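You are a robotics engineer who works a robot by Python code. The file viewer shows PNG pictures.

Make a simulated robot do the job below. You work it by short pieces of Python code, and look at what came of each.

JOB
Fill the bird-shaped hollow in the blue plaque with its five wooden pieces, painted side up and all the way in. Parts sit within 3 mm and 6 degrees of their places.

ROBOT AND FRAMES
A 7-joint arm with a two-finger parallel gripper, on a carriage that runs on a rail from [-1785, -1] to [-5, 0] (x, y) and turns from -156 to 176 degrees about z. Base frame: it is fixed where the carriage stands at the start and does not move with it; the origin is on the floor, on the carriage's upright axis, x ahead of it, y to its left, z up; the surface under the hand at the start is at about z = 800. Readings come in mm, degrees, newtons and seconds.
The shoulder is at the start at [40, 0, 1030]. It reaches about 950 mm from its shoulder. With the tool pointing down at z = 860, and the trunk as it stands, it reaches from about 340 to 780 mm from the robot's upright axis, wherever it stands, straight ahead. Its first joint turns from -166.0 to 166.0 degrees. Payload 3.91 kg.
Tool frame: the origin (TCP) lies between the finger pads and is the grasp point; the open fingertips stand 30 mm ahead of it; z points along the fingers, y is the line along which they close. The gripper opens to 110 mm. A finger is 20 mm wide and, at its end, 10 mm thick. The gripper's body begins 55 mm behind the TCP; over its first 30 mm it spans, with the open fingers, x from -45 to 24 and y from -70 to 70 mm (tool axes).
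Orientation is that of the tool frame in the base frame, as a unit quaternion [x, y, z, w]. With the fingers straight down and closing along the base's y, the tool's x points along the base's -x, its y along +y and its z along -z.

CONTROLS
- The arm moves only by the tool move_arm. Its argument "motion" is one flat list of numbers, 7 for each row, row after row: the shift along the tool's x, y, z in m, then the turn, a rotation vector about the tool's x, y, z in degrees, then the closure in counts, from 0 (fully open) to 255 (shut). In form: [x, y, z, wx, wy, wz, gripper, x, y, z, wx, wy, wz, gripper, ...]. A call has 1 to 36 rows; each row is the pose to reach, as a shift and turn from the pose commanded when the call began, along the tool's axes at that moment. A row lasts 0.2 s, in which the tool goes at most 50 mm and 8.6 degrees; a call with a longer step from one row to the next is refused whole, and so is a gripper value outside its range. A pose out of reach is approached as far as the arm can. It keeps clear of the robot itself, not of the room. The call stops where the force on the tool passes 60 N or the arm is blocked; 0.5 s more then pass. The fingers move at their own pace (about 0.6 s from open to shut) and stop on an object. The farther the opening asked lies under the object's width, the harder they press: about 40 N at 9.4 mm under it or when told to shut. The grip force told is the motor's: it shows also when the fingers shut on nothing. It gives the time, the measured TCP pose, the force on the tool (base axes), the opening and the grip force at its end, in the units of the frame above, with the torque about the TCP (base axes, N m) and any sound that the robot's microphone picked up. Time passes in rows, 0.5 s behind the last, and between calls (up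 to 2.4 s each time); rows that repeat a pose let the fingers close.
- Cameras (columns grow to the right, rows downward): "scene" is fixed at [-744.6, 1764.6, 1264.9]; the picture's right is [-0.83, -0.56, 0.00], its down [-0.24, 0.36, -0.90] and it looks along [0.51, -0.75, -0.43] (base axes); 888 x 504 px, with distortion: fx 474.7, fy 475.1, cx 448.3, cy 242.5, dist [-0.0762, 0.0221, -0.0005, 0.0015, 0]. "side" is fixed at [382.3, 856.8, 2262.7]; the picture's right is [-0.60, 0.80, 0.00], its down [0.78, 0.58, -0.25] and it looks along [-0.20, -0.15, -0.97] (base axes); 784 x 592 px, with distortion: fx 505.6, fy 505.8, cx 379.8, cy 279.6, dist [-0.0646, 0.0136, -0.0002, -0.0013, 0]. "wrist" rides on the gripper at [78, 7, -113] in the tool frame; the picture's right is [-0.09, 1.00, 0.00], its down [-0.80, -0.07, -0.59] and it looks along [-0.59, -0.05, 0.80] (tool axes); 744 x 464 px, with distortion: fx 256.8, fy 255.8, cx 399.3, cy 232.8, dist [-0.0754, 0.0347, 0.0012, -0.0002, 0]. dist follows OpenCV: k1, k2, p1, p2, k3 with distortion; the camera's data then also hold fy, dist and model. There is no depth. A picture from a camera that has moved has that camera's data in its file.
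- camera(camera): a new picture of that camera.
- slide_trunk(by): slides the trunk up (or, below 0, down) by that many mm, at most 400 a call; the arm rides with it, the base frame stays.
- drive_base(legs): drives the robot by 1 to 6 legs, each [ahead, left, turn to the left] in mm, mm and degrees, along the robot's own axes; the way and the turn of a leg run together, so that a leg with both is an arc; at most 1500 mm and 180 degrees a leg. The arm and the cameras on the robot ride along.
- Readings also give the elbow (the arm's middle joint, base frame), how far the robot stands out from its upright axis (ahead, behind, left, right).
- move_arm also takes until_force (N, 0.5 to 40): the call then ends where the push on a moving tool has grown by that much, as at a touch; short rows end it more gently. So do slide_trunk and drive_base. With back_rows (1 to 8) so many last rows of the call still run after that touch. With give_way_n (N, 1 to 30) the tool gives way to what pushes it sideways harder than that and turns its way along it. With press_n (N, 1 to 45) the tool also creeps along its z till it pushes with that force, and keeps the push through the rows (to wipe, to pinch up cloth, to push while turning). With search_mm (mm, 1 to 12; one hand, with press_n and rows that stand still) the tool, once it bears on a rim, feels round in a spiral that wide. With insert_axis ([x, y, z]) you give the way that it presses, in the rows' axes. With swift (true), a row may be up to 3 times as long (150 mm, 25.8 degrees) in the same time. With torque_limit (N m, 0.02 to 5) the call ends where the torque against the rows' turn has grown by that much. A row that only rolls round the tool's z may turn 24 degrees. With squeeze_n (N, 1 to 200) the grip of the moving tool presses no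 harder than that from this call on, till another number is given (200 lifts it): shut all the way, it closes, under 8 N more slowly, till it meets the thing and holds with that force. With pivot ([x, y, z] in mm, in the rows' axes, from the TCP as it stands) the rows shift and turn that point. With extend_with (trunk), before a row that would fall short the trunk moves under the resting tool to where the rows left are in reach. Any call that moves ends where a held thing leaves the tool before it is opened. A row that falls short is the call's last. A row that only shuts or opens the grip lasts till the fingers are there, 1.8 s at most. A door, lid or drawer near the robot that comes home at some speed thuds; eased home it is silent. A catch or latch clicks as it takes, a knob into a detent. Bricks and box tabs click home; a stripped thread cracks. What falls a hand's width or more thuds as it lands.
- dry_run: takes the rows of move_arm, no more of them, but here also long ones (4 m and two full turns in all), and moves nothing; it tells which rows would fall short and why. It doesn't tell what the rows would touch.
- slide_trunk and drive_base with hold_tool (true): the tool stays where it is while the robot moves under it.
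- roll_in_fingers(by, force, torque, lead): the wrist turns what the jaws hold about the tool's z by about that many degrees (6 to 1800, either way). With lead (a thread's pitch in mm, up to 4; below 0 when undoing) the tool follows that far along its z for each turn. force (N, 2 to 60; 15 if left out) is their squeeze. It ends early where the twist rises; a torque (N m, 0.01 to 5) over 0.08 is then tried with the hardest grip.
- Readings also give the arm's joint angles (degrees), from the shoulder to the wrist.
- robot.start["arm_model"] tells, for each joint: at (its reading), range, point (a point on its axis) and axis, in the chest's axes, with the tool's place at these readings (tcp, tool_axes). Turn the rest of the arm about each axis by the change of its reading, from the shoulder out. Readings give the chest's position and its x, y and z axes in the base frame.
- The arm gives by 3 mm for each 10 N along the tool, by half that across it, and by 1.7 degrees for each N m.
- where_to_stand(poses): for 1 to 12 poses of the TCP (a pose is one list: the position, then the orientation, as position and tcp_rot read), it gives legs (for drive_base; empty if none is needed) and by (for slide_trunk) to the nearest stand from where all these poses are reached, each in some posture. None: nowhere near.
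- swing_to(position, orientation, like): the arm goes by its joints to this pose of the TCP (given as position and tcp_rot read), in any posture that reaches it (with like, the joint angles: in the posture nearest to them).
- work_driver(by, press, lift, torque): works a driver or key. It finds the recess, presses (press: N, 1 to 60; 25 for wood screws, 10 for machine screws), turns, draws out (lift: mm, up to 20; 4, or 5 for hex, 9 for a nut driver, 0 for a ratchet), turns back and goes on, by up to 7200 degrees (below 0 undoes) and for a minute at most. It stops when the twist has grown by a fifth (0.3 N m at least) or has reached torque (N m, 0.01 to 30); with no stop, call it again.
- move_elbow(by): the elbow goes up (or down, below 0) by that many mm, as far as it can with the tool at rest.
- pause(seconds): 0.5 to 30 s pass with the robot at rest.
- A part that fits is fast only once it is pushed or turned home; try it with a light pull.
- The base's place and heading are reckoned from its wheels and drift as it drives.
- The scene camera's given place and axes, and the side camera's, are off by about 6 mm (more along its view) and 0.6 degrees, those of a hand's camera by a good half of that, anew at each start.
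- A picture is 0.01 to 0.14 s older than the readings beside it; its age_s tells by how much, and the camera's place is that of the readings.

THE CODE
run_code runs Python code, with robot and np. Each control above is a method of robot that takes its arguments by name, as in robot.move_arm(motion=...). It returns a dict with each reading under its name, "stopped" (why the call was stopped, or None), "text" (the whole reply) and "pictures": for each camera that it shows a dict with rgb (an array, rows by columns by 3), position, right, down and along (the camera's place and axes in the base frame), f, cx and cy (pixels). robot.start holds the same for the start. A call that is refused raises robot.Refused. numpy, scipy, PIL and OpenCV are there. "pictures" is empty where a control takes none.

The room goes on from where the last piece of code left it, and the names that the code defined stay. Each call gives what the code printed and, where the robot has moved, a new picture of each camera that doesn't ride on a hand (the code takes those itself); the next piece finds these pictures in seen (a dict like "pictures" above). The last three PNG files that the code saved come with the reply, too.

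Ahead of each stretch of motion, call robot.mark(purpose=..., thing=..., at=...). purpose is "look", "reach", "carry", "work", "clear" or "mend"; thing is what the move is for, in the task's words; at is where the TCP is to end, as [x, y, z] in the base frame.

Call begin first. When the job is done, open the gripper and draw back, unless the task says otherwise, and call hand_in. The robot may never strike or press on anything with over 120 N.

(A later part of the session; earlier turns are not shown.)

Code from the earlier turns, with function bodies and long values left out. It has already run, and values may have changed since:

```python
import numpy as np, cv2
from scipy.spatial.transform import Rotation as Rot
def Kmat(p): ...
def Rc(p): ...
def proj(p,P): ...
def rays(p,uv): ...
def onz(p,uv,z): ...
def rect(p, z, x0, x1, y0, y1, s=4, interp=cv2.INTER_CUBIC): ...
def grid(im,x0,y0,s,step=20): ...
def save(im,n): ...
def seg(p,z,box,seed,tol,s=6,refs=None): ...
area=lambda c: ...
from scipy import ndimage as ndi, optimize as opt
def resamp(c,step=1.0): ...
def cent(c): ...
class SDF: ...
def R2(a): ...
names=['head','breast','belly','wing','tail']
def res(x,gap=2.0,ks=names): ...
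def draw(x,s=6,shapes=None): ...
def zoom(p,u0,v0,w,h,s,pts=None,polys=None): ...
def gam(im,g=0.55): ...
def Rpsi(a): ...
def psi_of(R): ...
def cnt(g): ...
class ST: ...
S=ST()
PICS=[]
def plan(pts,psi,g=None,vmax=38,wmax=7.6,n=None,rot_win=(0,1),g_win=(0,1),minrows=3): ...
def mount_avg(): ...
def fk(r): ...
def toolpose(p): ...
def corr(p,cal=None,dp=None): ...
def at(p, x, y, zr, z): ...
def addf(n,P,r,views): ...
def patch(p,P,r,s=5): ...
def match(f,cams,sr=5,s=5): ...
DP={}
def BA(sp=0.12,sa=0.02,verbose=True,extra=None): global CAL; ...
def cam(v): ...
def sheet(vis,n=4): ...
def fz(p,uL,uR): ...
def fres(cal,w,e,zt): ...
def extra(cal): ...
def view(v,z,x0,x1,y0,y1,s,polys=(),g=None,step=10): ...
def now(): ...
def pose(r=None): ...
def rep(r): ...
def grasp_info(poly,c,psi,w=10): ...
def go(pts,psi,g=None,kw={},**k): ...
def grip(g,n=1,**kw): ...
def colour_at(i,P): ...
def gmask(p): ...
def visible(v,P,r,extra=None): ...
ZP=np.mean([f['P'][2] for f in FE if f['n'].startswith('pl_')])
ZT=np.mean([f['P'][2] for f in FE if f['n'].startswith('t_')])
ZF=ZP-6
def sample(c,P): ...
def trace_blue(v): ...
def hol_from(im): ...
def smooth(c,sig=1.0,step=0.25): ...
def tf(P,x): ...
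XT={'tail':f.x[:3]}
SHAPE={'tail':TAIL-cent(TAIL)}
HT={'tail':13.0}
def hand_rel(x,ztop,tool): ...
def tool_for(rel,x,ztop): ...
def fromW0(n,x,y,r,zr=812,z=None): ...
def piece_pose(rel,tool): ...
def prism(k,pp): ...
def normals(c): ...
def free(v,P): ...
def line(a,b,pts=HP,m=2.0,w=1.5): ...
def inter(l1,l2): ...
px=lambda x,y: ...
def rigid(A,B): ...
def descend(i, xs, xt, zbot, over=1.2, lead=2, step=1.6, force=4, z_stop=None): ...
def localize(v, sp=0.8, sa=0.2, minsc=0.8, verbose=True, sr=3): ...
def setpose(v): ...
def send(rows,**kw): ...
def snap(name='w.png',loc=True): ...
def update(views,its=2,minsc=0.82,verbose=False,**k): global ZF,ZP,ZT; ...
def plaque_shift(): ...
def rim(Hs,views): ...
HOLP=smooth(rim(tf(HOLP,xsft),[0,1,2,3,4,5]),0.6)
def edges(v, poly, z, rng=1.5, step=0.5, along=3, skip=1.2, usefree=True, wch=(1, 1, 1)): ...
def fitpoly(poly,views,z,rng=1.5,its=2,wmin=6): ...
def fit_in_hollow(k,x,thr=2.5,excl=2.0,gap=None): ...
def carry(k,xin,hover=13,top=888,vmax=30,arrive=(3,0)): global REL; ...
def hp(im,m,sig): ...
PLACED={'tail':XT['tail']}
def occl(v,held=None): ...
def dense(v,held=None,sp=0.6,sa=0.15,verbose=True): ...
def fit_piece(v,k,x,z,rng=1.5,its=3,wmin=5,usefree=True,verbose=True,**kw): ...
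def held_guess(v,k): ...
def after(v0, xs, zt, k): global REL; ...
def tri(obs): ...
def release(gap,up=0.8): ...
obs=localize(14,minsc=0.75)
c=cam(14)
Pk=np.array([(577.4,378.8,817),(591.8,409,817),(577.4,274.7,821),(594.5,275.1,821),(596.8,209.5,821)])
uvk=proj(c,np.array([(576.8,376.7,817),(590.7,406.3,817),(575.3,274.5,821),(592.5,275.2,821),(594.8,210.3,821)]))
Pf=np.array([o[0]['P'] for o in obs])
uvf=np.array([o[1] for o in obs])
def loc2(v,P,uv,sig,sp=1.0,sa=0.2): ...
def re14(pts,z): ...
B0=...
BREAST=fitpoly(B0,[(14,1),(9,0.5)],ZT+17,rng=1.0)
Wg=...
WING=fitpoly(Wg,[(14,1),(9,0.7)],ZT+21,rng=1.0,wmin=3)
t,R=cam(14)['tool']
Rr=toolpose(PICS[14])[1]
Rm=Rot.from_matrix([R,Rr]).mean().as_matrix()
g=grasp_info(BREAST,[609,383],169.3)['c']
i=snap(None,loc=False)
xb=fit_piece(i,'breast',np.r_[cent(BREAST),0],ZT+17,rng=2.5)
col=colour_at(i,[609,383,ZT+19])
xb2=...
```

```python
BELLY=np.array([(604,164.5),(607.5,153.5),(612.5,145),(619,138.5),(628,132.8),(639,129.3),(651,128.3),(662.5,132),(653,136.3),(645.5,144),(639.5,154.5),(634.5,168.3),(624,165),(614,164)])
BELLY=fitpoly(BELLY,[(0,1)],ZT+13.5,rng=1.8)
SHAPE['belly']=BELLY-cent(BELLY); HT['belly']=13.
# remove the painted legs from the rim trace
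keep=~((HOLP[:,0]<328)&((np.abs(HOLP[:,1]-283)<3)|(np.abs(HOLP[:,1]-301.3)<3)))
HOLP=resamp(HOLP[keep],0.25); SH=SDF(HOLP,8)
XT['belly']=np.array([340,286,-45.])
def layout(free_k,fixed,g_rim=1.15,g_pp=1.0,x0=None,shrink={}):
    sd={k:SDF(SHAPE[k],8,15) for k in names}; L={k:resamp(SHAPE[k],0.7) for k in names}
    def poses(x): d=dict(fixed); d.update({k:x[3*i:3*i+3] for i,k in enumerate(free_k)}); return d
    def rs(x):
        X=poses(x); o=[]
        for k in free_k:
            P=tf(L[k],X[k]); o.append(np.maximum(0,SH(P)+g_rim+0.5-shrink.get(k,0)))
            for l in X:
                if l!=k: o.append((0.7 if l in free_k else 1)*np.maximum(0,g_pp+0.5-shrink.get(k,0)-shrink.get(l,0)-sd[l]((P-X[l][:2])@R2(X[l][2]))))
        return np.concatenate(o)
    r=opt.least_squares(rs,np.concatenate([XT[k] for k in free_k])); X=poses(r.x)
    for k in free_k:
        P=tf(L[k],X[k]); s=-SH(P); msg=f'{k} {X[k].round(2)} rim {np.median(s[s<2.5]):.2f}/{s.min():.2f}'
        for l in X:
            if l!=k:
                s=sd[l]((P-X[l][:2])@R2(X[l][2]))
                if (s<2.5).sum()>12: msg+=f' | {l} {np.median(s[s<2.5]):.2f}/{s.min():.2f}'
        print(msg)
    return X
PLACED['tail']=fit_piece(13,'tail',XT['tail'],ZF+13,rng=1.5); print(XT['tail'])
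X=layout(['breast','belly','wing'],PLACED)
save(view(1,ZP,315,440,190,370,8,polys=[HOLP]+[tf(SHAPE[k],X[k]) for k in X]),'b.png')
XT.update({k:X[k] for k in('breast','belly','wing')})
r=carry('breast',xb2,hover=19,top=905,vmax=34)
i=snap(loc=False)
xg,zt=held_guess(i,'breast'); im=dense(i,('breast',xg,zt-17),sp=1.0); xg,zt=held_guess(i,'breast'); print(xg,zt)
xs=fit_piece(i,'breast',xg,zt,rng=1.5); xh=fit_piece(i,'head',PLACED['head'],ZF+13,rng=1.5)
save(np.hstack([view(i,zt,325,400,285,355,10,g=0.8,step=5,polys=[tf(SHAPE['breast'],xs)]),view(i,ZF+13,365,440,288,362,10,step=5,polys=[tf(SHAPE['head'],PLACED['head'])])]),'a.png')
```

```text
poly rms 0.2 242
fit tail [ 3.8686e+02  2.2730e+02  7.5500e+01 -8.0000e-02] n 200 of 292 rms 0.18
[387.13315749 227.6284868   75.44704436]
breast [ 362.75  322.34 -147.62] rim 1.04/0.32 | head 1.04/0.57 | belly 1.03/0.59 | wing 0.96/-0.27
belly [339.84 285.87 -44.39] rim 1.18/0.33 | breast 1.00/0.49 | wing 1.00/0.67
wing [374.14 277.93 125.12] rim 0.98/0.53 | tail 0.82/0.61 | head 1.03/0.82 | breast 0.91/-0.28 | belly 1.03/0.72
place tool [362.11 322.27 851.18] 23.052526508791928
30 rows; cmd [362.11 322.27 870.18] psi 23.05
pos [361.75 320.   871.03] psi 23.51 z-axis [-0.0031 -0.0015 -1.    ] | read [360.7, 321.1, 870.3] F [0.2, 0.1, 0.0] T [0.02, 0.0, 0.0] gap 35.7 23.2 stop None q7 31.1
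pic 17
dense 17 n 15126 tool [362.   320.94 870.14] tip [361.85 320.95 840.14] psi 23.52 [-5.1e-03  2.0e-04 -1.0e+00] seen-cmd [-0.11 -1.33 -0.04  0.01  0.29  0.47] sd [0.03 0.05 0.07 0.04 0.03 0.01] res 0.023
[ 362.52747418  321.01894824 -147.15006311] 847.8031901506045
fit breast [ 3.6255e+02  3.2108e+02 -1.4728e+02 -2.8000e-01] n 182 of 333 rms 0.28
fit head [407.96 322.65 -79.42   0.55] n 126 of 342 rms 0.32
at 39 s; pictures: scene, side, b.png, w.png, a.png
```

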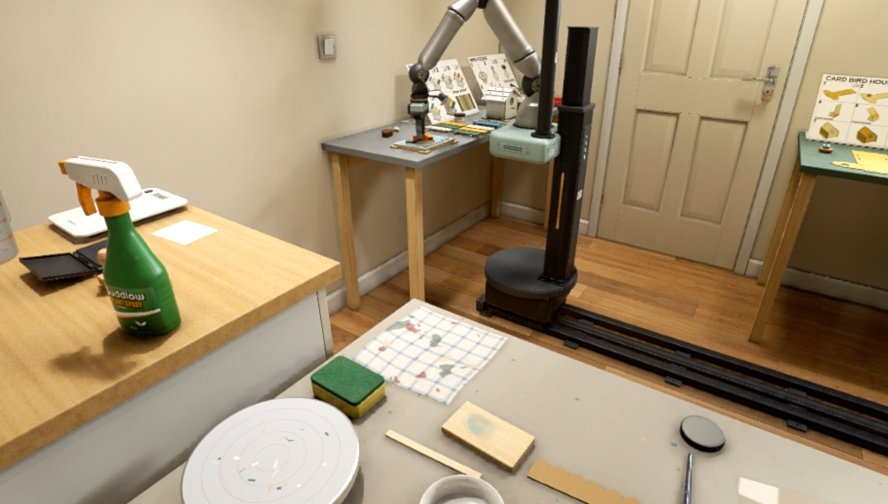

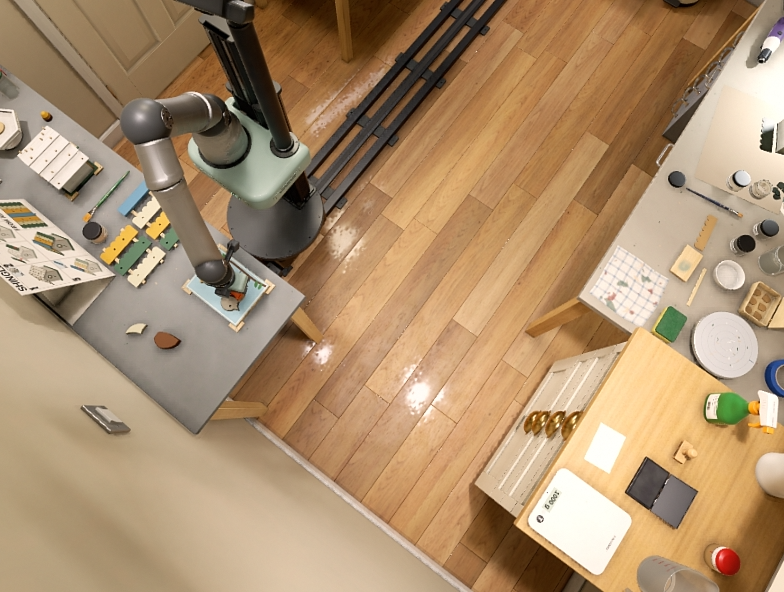

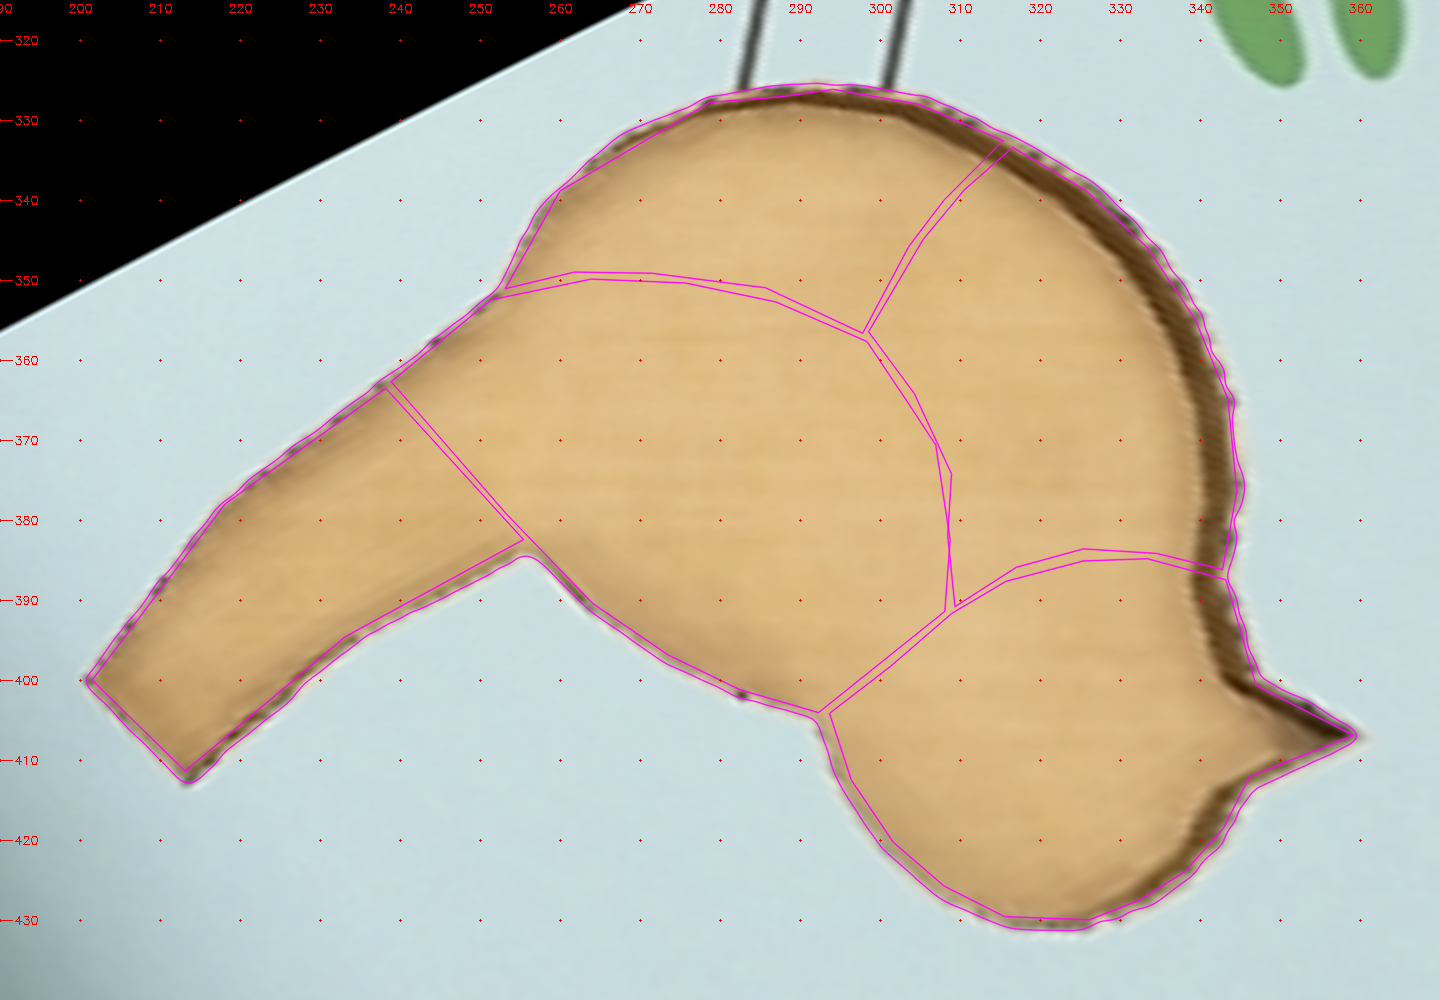

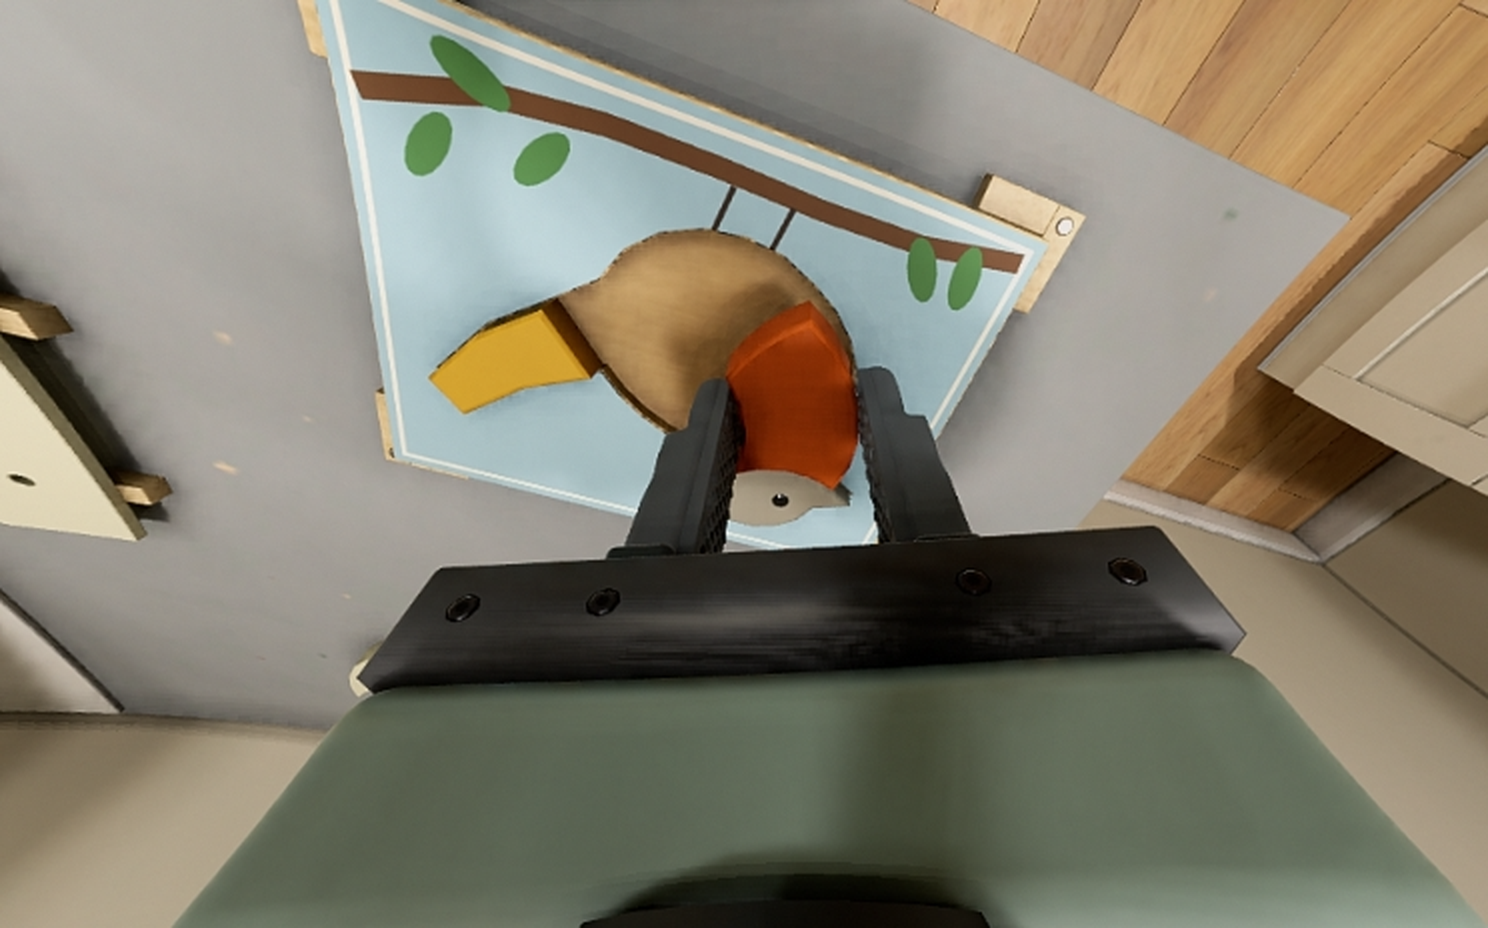

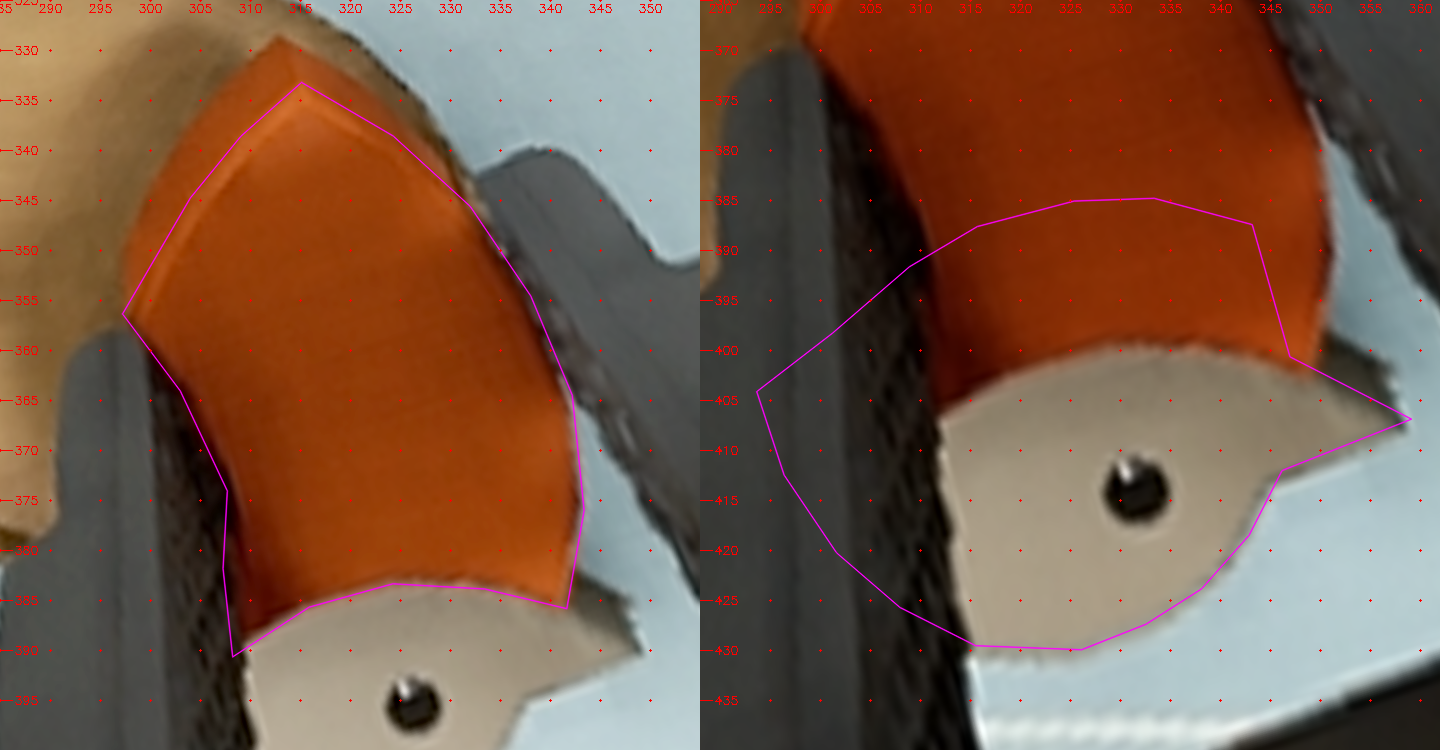

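```python
def descend(i,xs,xt,zbot,over=1.2,lead=2,step=1.7,force=4):
    t,R=cam(i)['tool']; S.tp=(t,R); dth=(xt[2]-xs[2]+180)%360-180
    tip=t+R@[0,0,33]; d=R2(dth)@(tip[:2]-xs[:2])+xt[:2]-tip[:2]
    dz=ZF-over-zbot; n=int(np.ceil(-dz/step)); rows=[]
    print('shift',d.round(2),'turn',round(dth,2),'dz',round(dz,2))
    for k in range(1,n+1):
        w=min(1,k/lead); rows+=list(R.T@np.r_[d*w,dz*k/n]/1000)+list(R.T@np.array([0,0,dth*w]))+[S.g]
    S.lastrows=np.r_[R.T@np.r_[d,dz+over]/1000,R.T@[0,0,dth]]
    return send(rows,until_force=force)
XT['breast']=np.array([362.85,322.45,-147.6])
r=descend(17,xs,XT['breast'],zt-17,over=1.5)
v,x,z=after(17,xs,zt,'breast')
save(np.hstack([view(v,z,325,400,285,355,10,g=0.7,step=5,polys=[tf(SHAPE['breast'],XT['breast'])]),view(v,ZP,320,395,285,355,10,g=0.7,step=5,polys=[HOLP])]),'a.png')
```

```text
shift [0.3  1.38] turn -0.32 dz -20.46
13 rows; cmd [362.3  322.32 849.68] psi 23.21
pos [361.46 320.85 852.07] psi 22.99 z-axis [-3.2e-03  4.0e-04 -1.0e+00] | read [361.7, 322.7, 849.6] F [0.2, -0.6, 1.0] T [0.02, -0.02, -0.03] gap 35.7 23.6 stop stopped in row 13: the force on the tool changed by as much as was asked; the commanded pose now lies on the row's line, as far along as the tool got q7 32.4
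pic 18
dense 18 n 15011 tool [362.43 322.58 850.67] tip [362.29 322.6  820.67] psi 23.04 [-4.5e-03  4.0e-04 -1.0e+00] seen-cmd [ 0.13  0.26 -0.51  0.01 -0.03 -0.17] sd [0.02 0.04 0.06 0.04 0.04 0.01] res 0.024
fit breast [ 363.71  322.39 -149.06    0.39] n 188 of 333 rms 0.33
by hand [ 362.99  322.71 -147.77] underside 811.33 floor 811.85 target [ 362.85  322.45 -147.6 ]
at 43 s; pictures: scene, side, w.png, a.png
```

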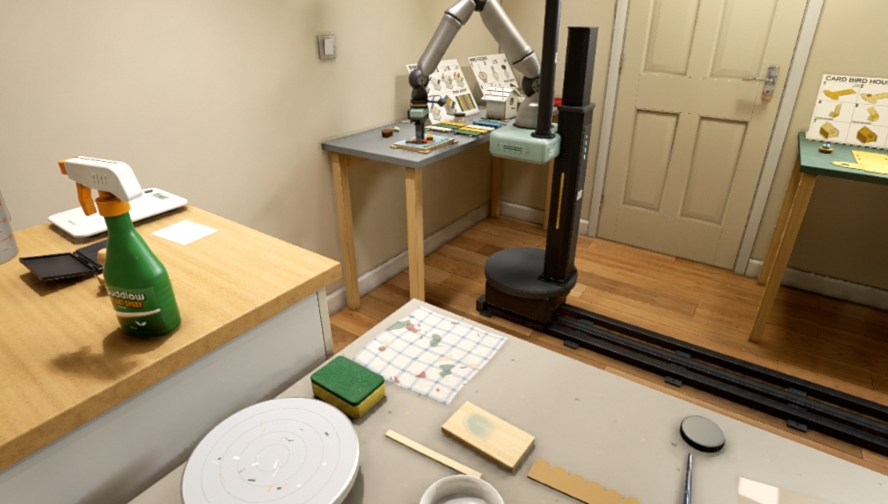

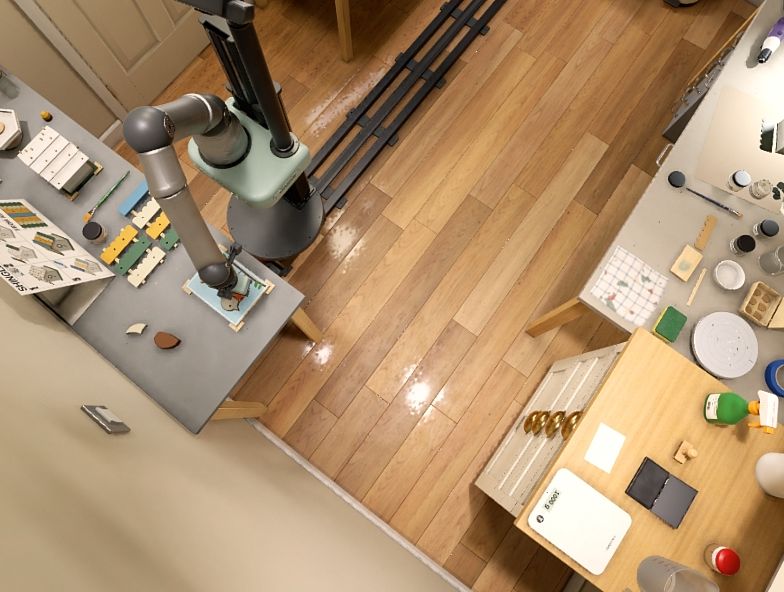

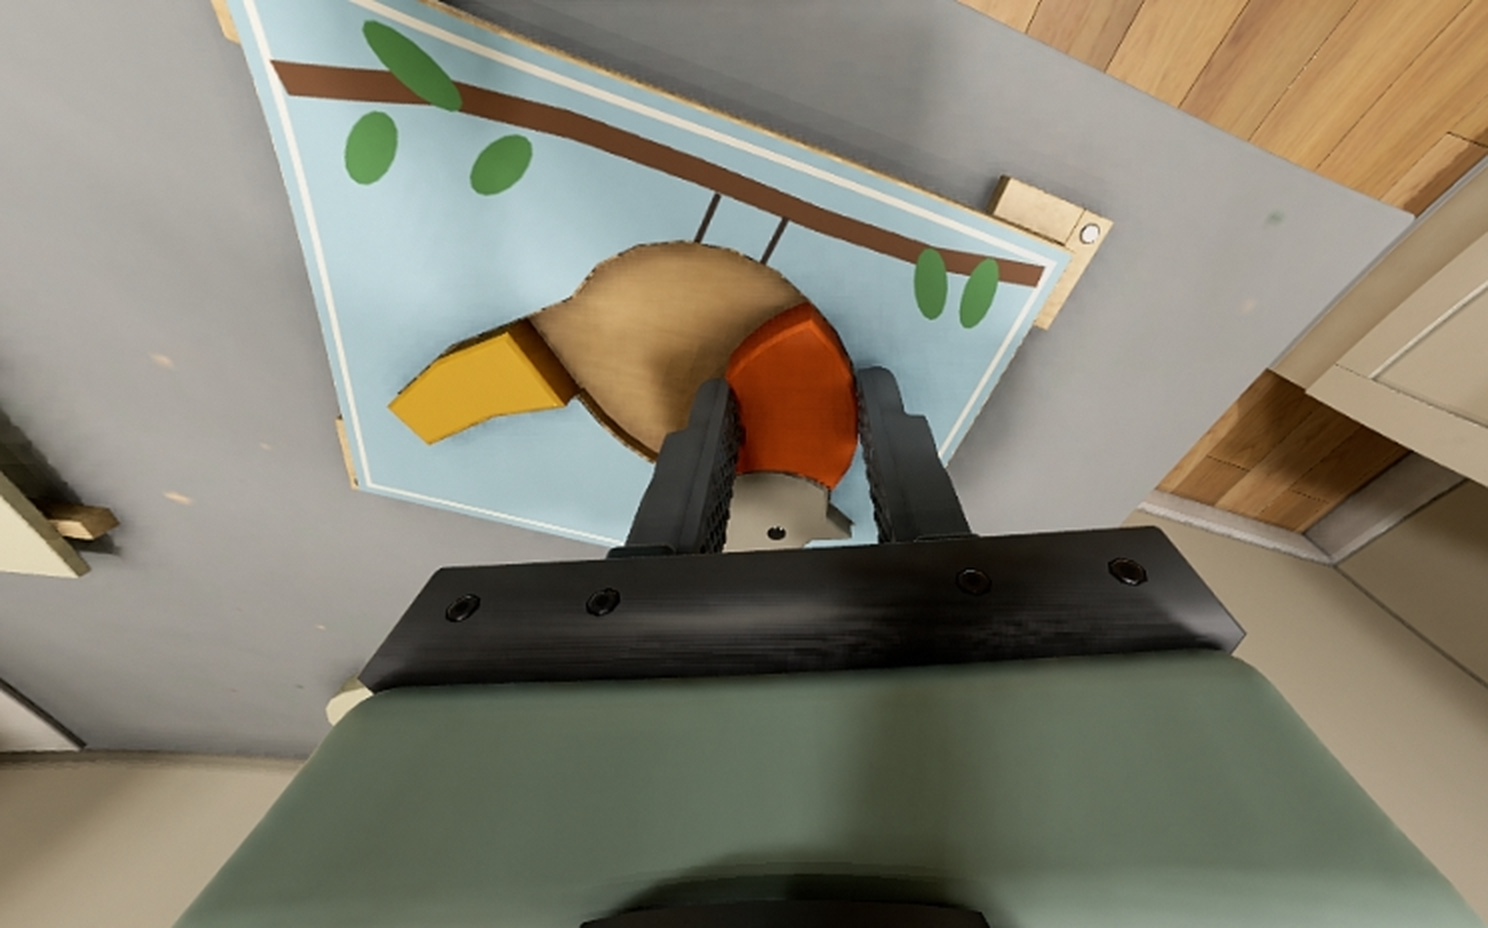

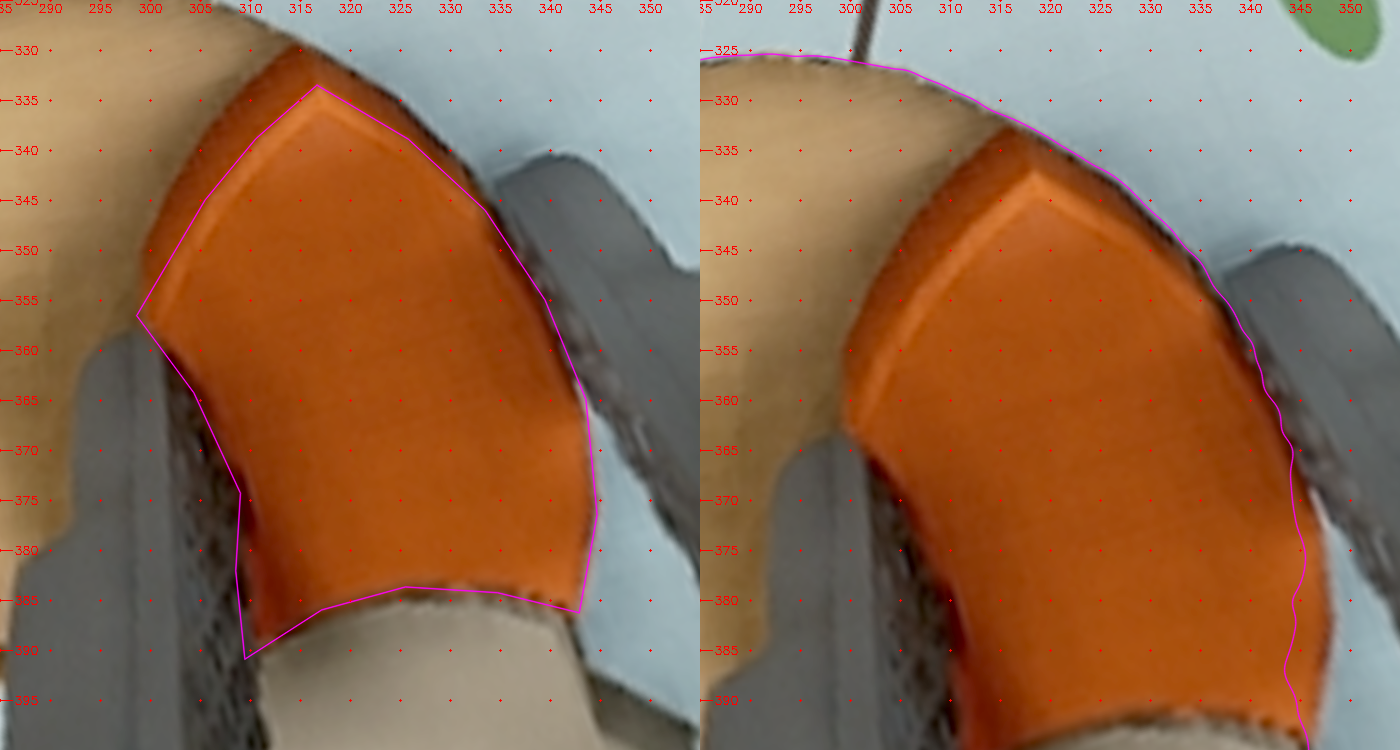

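```python
PLACED['breast']=np.array([362.99,322.65,-147.75])
PLACED['head']=np.array([407.35,323.3,-78.8])
def fingers(c,psi,gap,th=10.5,w=10):
    return [np.array([[-w,s*gap/2],[w,s*gap/2],[w,s*(gap/2+th)],[-w,s*(gap/2+th)]])@R2(psi).T+c for s in(-1,1)]
def clear_of(k,c,psi,gap):
    out={}
    for l,x in PLACED.items():
        sd=SDF(tf(SHAPE[l],x),6,30); out[l]=round(float(min(sd(resamp(f,0.5)).min() for f in fingers(c,psi,gap))),1)
    return out
Pb=tf(SHAPE['belly'],XT['belly'])
for a in (-98,-100,-102):
    for cy in (287,288.5):
        gi=grasp_info(Pb,[340,cy],a); print(a,gi,clear_of('belly',gi['c'],a,gi['width']),clear_of('belly',gi['c'],a,gi['width']+8))
gi=grasp_info(Pb,[340,287.5],-100)
gp=R2(-XT['belly'][2])@(gi['c']-XT['belly'][:2])+cent(BELLY); psi=-100-XT['belly'][2]; print(gp,psi)
p,_=pose()
robot.mark(purpose='clear',thing='breast piece',at=p.tolist())
r=release(44,0.5); p,_=pose()
robot.mark(purpose='reach',thing='belly piece',at=[gp[0],gp[1],837])
r=go([[p[0]+0.5,p[1]-0.5,876],[(p[0]+gp[0])/2,(p[1]+gp[1])/2,902],[gp[0],gp[1],884]],psi,cnt(50),vmax=36,rot_win=(0.17,1),g_win=(0.3,0.8))
i=snap(loc=False)
save(np.hstack([view(i,ZT+13,595,670,120,180,11,step=5,polys=[BELLY]),view(i,ZT+21,565,640,203,273,11,step=5,g=0.7,polys=[WING])]),'a.png')
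```

```text
-98 {'c': array([339.61, 287.05]), 'width': np.float64(28.7), 'pos': (np.float64(-9.8), np.float64(-9.0)), 'neg': (np.float64(-9.8), np.float64(-4.3)), 'com': array([1.1, 0. ])} {'tail': 26.7, 'head': 30.2, 'breast': 4.1} {'tail': 23.7, 'head': 27.2, 'breast': 5.2}
-98 {'c': array([340.05, 288.49]), 'width': np.float64(29.2), 'pos': (np.float64(-9.9), np.float64(-9.1)), 'neg': (np.float64(-9.9), np.float64(-2.8)), 'com': array([2.6, 0.2])} {'tail': 27.3, 'head': 28.9, 'breast': 2.6} {'tail': 24.3, 'head': 25.9, 'breast': 4.4}
-100 {'c': array([339.3 , 287.12]), 'width': np.float64(28.4), 'pos': (np.float64(-9.9), np.float64(-9.1)), 'neg': (np.float64(-9.9), np.float64(-3.9)), 'com': array([1.1, 0. ])} {'tail': 26.8, 'head': 30.9, 'breast': 4.6} {'tail': 23.7, 'head': 28.0, 'breast': 5.6}
-100 {'c': array([339.76, 288.54]), 'width': np.float64(28.9), 'pos': (np.float64(-10.0), np.float64(-9.2)), 'neg': (np.float64(-9.8), np.float64(-2.5)), 'com': array([2.6, 0.3])} {'tail': 27.4, 'head': 29.6, 'breast': 3.1} {'tail': 24.3, 'head': 26.6, 'breast': 4.8}
-102 {'c': array([338.91, 287.23]), 'width': np.float64(28.3), 'pos': (np.float64(-10.0), np.float64(-9.0)), 'neg': (np.float64(-10.0), np.float64(-4.0)), 'com': array([1.1, 0.1])} {'tail': 27.0, 'head': 31.5, 'breast': 5.1} {'tail': 23.7, 'head': 28.8, 'breast': 6.0}
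-102 {'c': array([339.35, 288.64]), 'width': np.float64(28.7), 'pos': (np.float64(-9.9), np.float64(-8.9)), 'neg': (np.float64(-9.9), np.float64(-3.1)), 'com': array([2.6, 0.4])} {'tail': 27.6, 'head': 30.3, 'breast': 3.6} {'tail': 24.3, 'head': 27.5, 'breast': 5.1}
[628.77376915 148.61391556] -55.613578660008436
1 rows; cmd [362.43 322.58 851.17] psi 23.04
pos [361.47 320.87 852.08] psi 22.99 z-axis [-3.1e-03  6.0e-04 -1.0e+00] | read [361.7, 322.6, 849.6] F [-0.4, 0.8, 0.5] T [0.0, 0.01, 0.01] gap 44.1 0.0 stop None q7 32.4
17 rows; cmd [628.77 148.61 884.  ] psi -55.61
pos [628.38 148.99 884.69] psi -55.64 z-axis [-0.0016 -0.0036 -1.    ] | read [626.3, 147.8, 884.3] F [0.9, 0.2, 0.7] T [-0.01, -0.01, -0.04] gap 49.9 0.0 stop None q7 66.0
pic 19
at 47 s; pictures: scene, side, w.png, a.png
```

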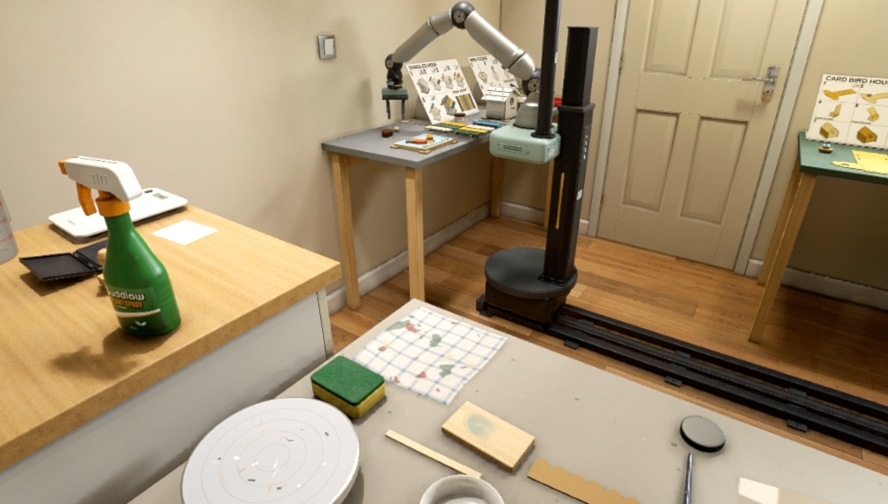

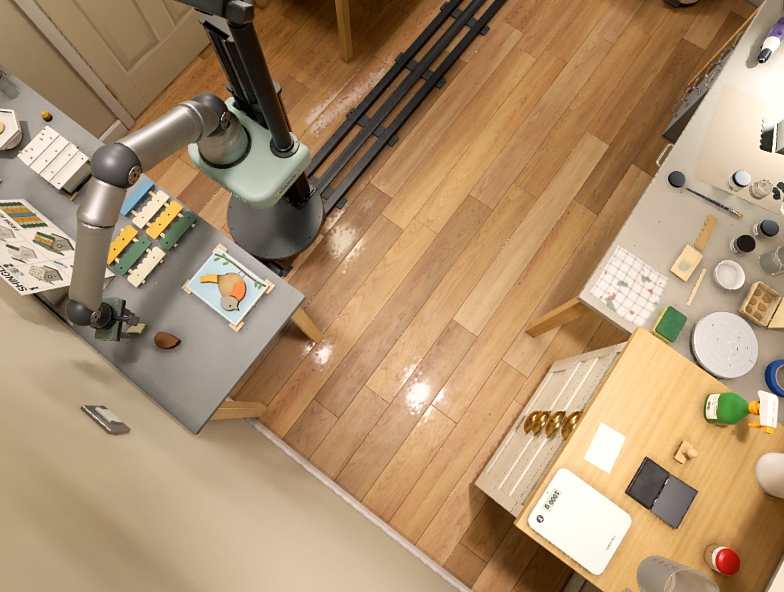

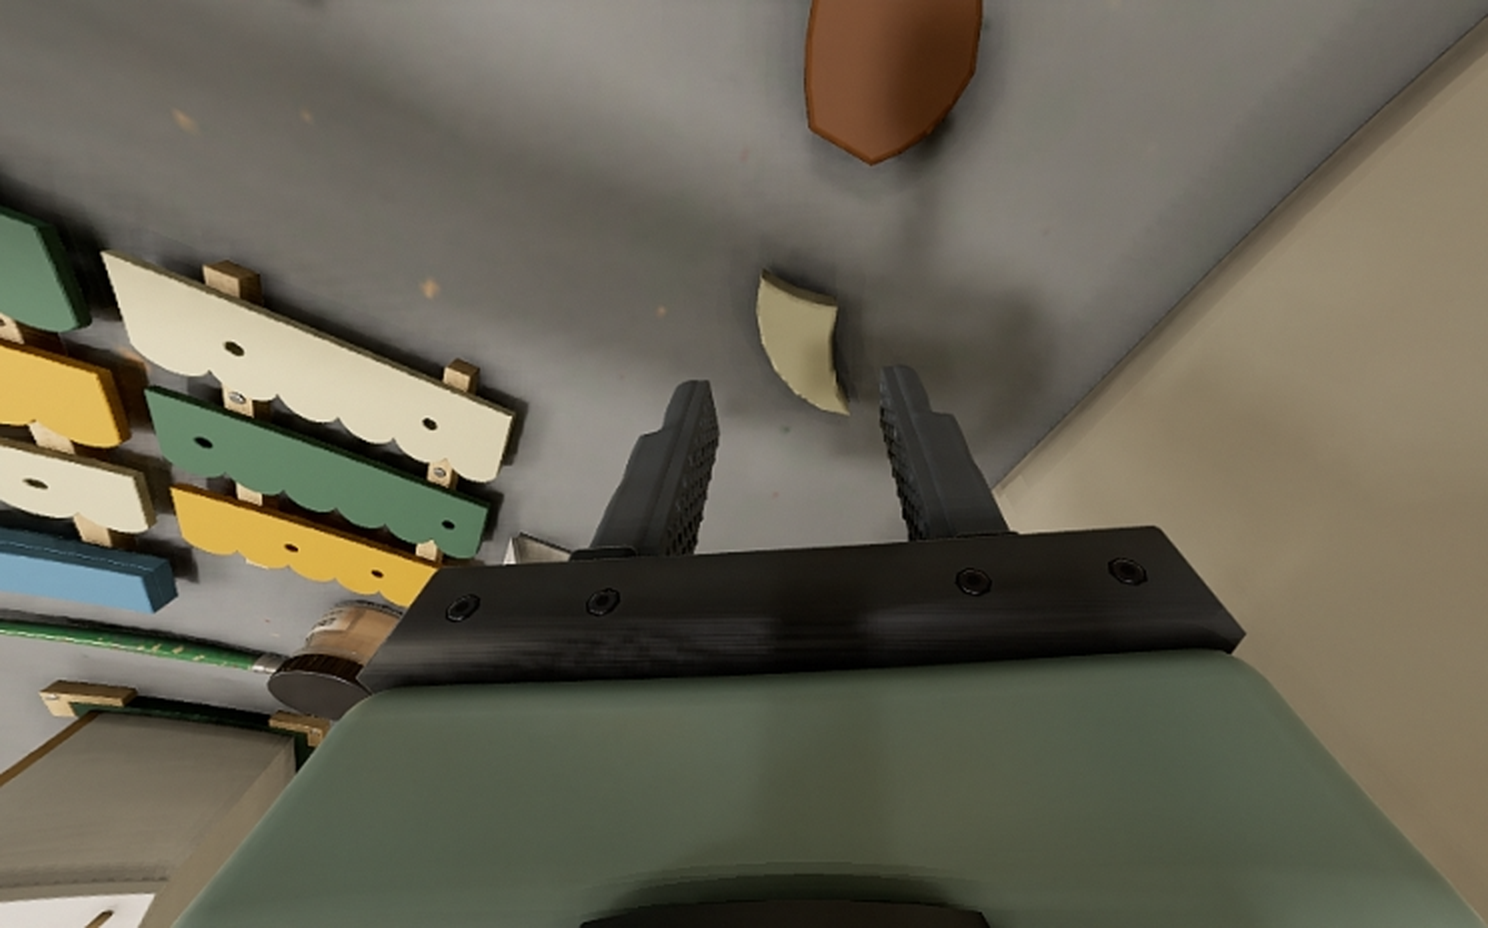

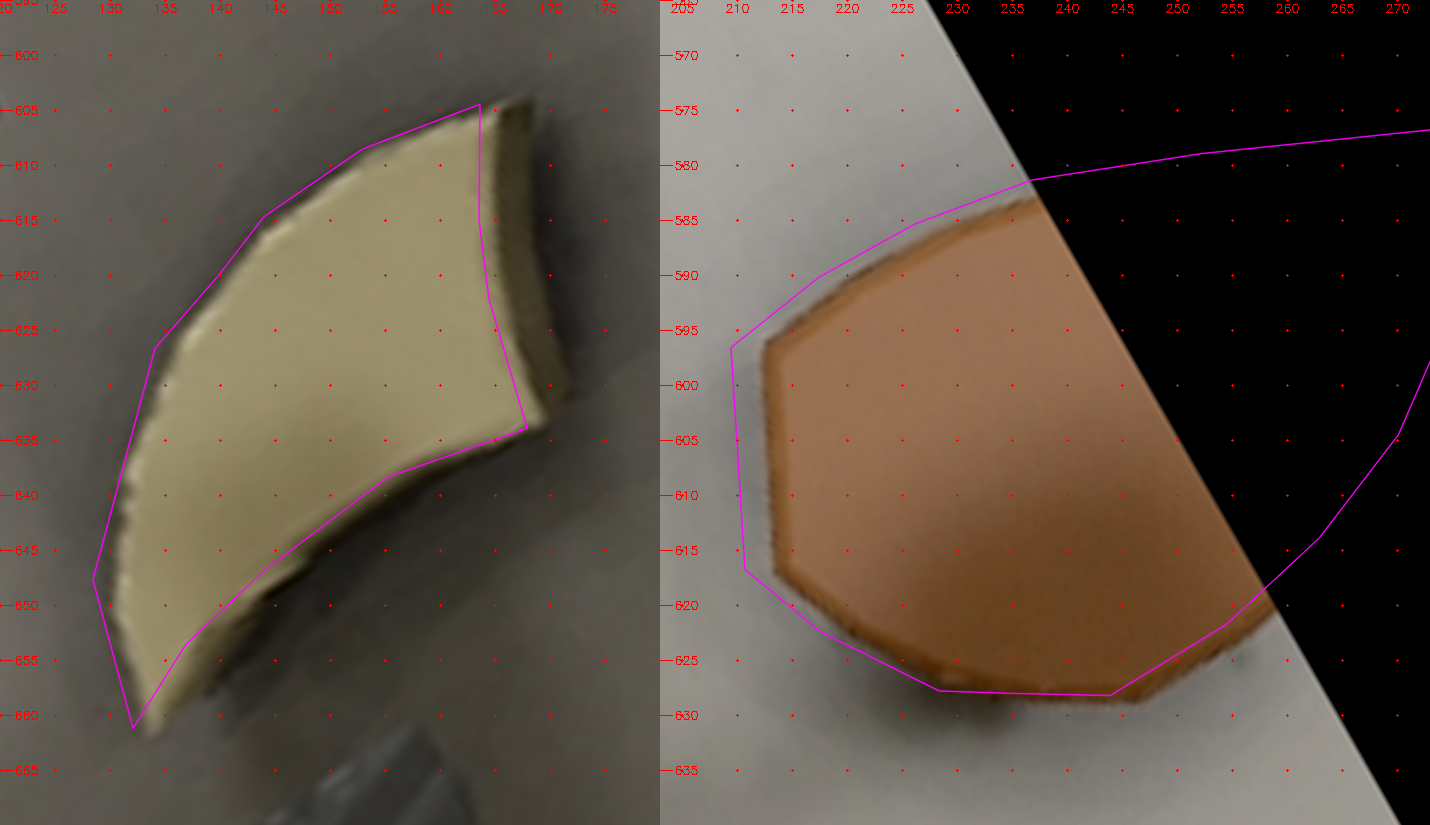

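```python
obs=localize(19,minsc=0.8,sr=4); print((cam(19)['tool'][0]-PICS[19]['cmd'][0]).round(2))
save(np.hstack([view(19,ZT+13,595,670,120,180,12,step=5),view(0,ZT+13,595,670,120,180,12,step=5)]),'a.png')
save(view(19,ZT+21,570,640,203,273,12,step=5,g=0.7,polys=[WING]),'b.png')
```

```text
loc 19 DP [ 0.3  -0.92  0.54  0.03 -0.14 -0.14] n 5 rms 0.14 tool [628.68 148.07 885.22] tip [628.7  147.98 855.22] psi -55.78 [ 8.0e-04 -3.1e-03 -1.0e+00] ['t_1', 't_2', 't_4', 't_6', 't_8']
[-0.1  -0.54  1.22]
at 47 s; pictures: a.png, b.png
```

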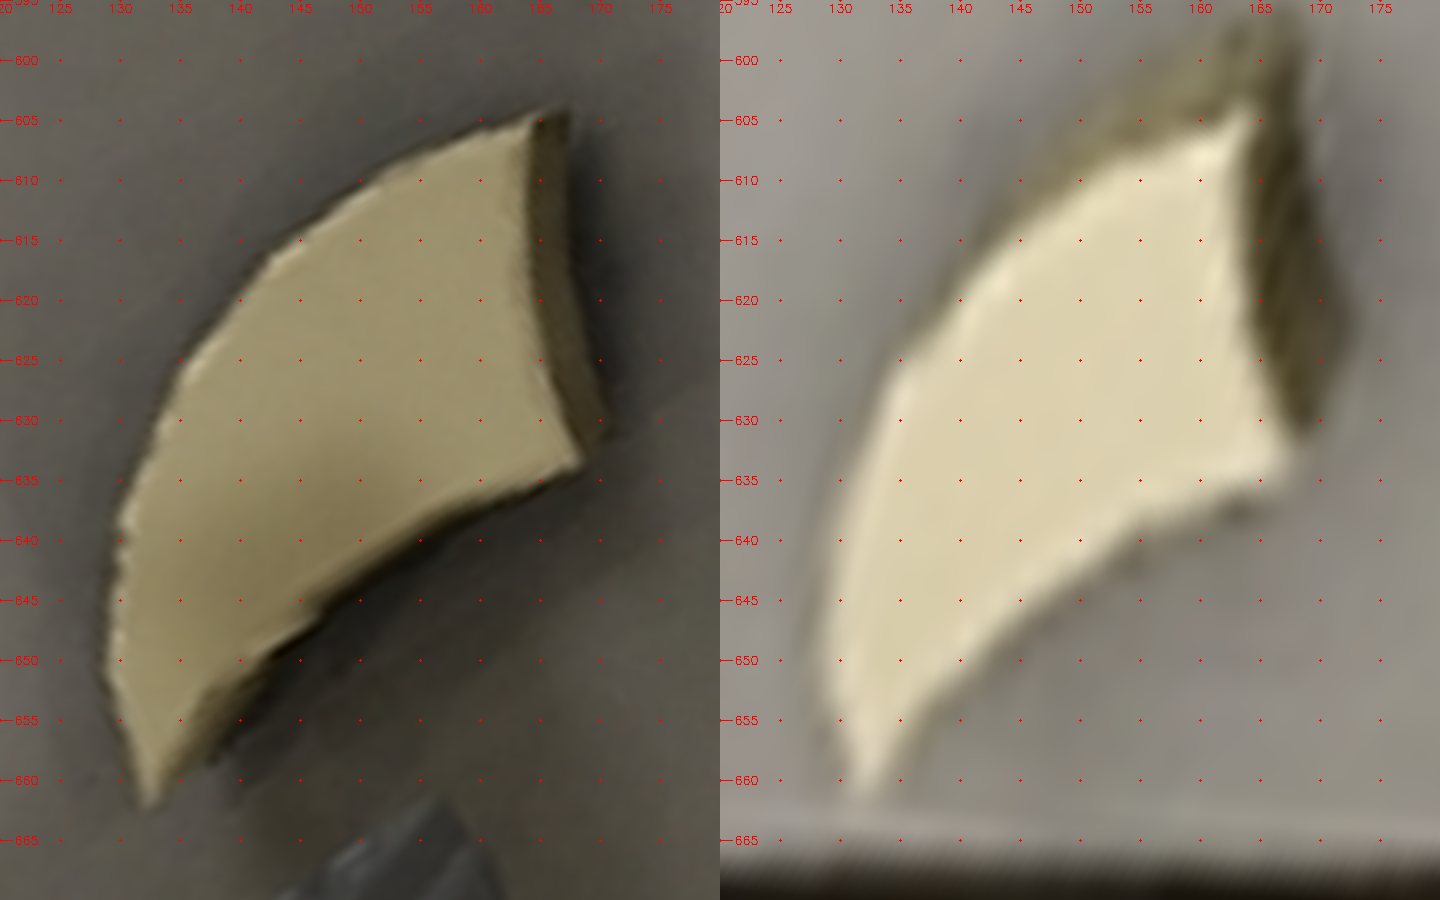

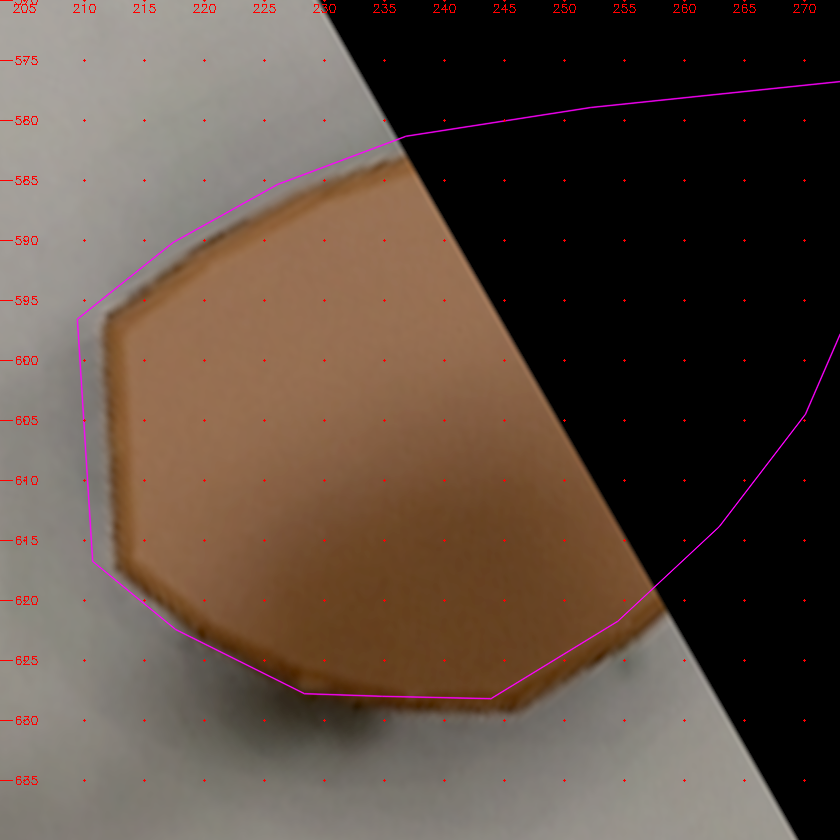

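```python
B0=np.array([(604.5,164.3),(609,152.2),(616.5,142.2),(626.3,134.6),(638.5,129.9),(650.5,128.8),(662.7,132.4),(654,137.8),(646,145.5),(639.3,156),(633.8,168.7),(624.5,165.2),(615.5,163.8)])
BELLY=fitpoly(B0,[(19,1)],ZT+13,rng=0.9); print(BELLY.round(1).tolist())
SHAPE['belly']=BELLY-cent(BELLY)
print(tri([(19,596.2,211.5,ZT+21),(9,596.8,209.5,ZT+21)]),tri([(19,629.3,246,ZT+21),(14,628.2,243.9,ZT+21)]))
X=layout(['belly','wing'],PLACED,shrink={'wing':0.3}); XT.update({k:X[k] for k in('belly','wing')})
Pb=tf(SHAPE['belly'],XT['belly']); gi=grasp_info(Pb,[340,287.7],-100); print(gi,clear_of('belly',gi['c'],-100,gi['width']))
gp=R2(-XT['belly'][2])@(gi['c']-XT['belly'][:2])+cent(BELLY); psi=-100-XT['belly'][2]; print(gp,psi)
save(view(19,ZT+13,595,670,120,180,11,step=5,polys=[BELLY]+fingers(gp,psi,gi['width'])),'a.png')
t,R=cam(19)['tool']; S.tp=(np.array([t[0],t[1],884.7]),R)
r=go([[gp[0],gp[1],858],[gp[0],gp[1],836.9]],psi,cnt(42),vmax=13,rot_win=(0,0.7))
i=snap(None,loc=False)
xb=fit_piece(i,'belly',np.r_[cent(BELLY),0],ZT+13,rng=2.5); print(cent(BELLY))
col=colour_at(i,[cent(BELLY)[0],cent(BELLY)[1],ZT+15]); print(col)
save(view(i,ZT+13,595,670,120,180,11,step=5,g=0.7,polys=[BELLY]),'b.png')
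if col[0]>1.25*col[2] and np.abs(xb-np.r_[cent(BELLY),0]).max()<2.5:
    r=grip(255,squeeze_n=20)
    j=snap(None,loc=False)
    xb2=fit_piece(j,'belly',xb,ZT+13,rng=2.5)
    save(view(j,ZT+13,595,670,120,180,11,step=5,g=0.7,polys=[tf(SHAPE['belly'],xb2)]),'c.png')
```

```text
poly rms 0.13 256
[[604.8, 164.1], [608.7, 152.9], [616.5, 142.6], [626.2, 134.9], [637.5, 130.3], [650.5, 128.9], [662.6, 132.3], [655.0, 136.2], [644.2, 148.4], [637.8, 156.3], [634.0, 168.4], [624.8, 165.1], [614.8, 163.6]]
[596.42875583 211.55816426 823.16369307] [628.89005336 245.53039706 823.28959767]
belly [340.04 285.7  -44.48] rim 1.26/0.83 | breast 1.10/0.32 | wing 0.86/0.31
wing [374.23 278.02 125.41] rim 0.99/0.72 | tail 0.75/0.56 | head 0.80/0.66 | breast 1.04/-0.16 | belly 0.84/0.36
{'c': array([339.59, 287.77]), 'width': np.float64(28.3), 'pos': (np.float64(-9.8), np.float64(-9.1)), 'neg': (np.float64(-10.0), np.float64(-4.6)), 'com': array([2. , 0.4])} {'tail': 27.2, 'head': 30.3, 'breast': 3.9}
[629.00680009 148.78219665] -55.52397665166408
5 rows; cmd [629.01 148.78 836.9 ] psi -55.52
pos [627.6  148.35 837.9 ] psi -55.19 z-axis [-8.0e-04 -4.8e-03 -1.0e+00] | read [627.6, 148.2, 837.1] F [-0.8, 0.3, 0.1] T [-0.02, 0.0, 0.01] gap 42.2 0.0 stop None q7 65.3
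pic 20
fit belly [ 6.3056e+02  1.4844e+02 -7.2000e-01 -1.5000e-01] n 262 of 306 rms 0.32
[630.77300389 147.62038053]
[77.48 66.64 38.56]
1 rows; cmd [629.01 148.78 836.9 ] psi -55.52
pos [627.7  148.35 837.7 ] psi -55.20 z-axis [-7.0e-04 -4.8e-03 -1.0e+00] | read [627.6, 148.2, 836.9] F [-0.2, 0.4, 0.0] T [0.0, 0.01, -0.01] gap 26.8 17.8 stop None q7 65.3
pic 21
fit belly [6.3066e+02 1.4799e+02 6.2000e-01 2.0000e-02] n 144 of 306 rms 0.27
at 49 s; pictures: scene, side, a.png, b.png, c.png
```

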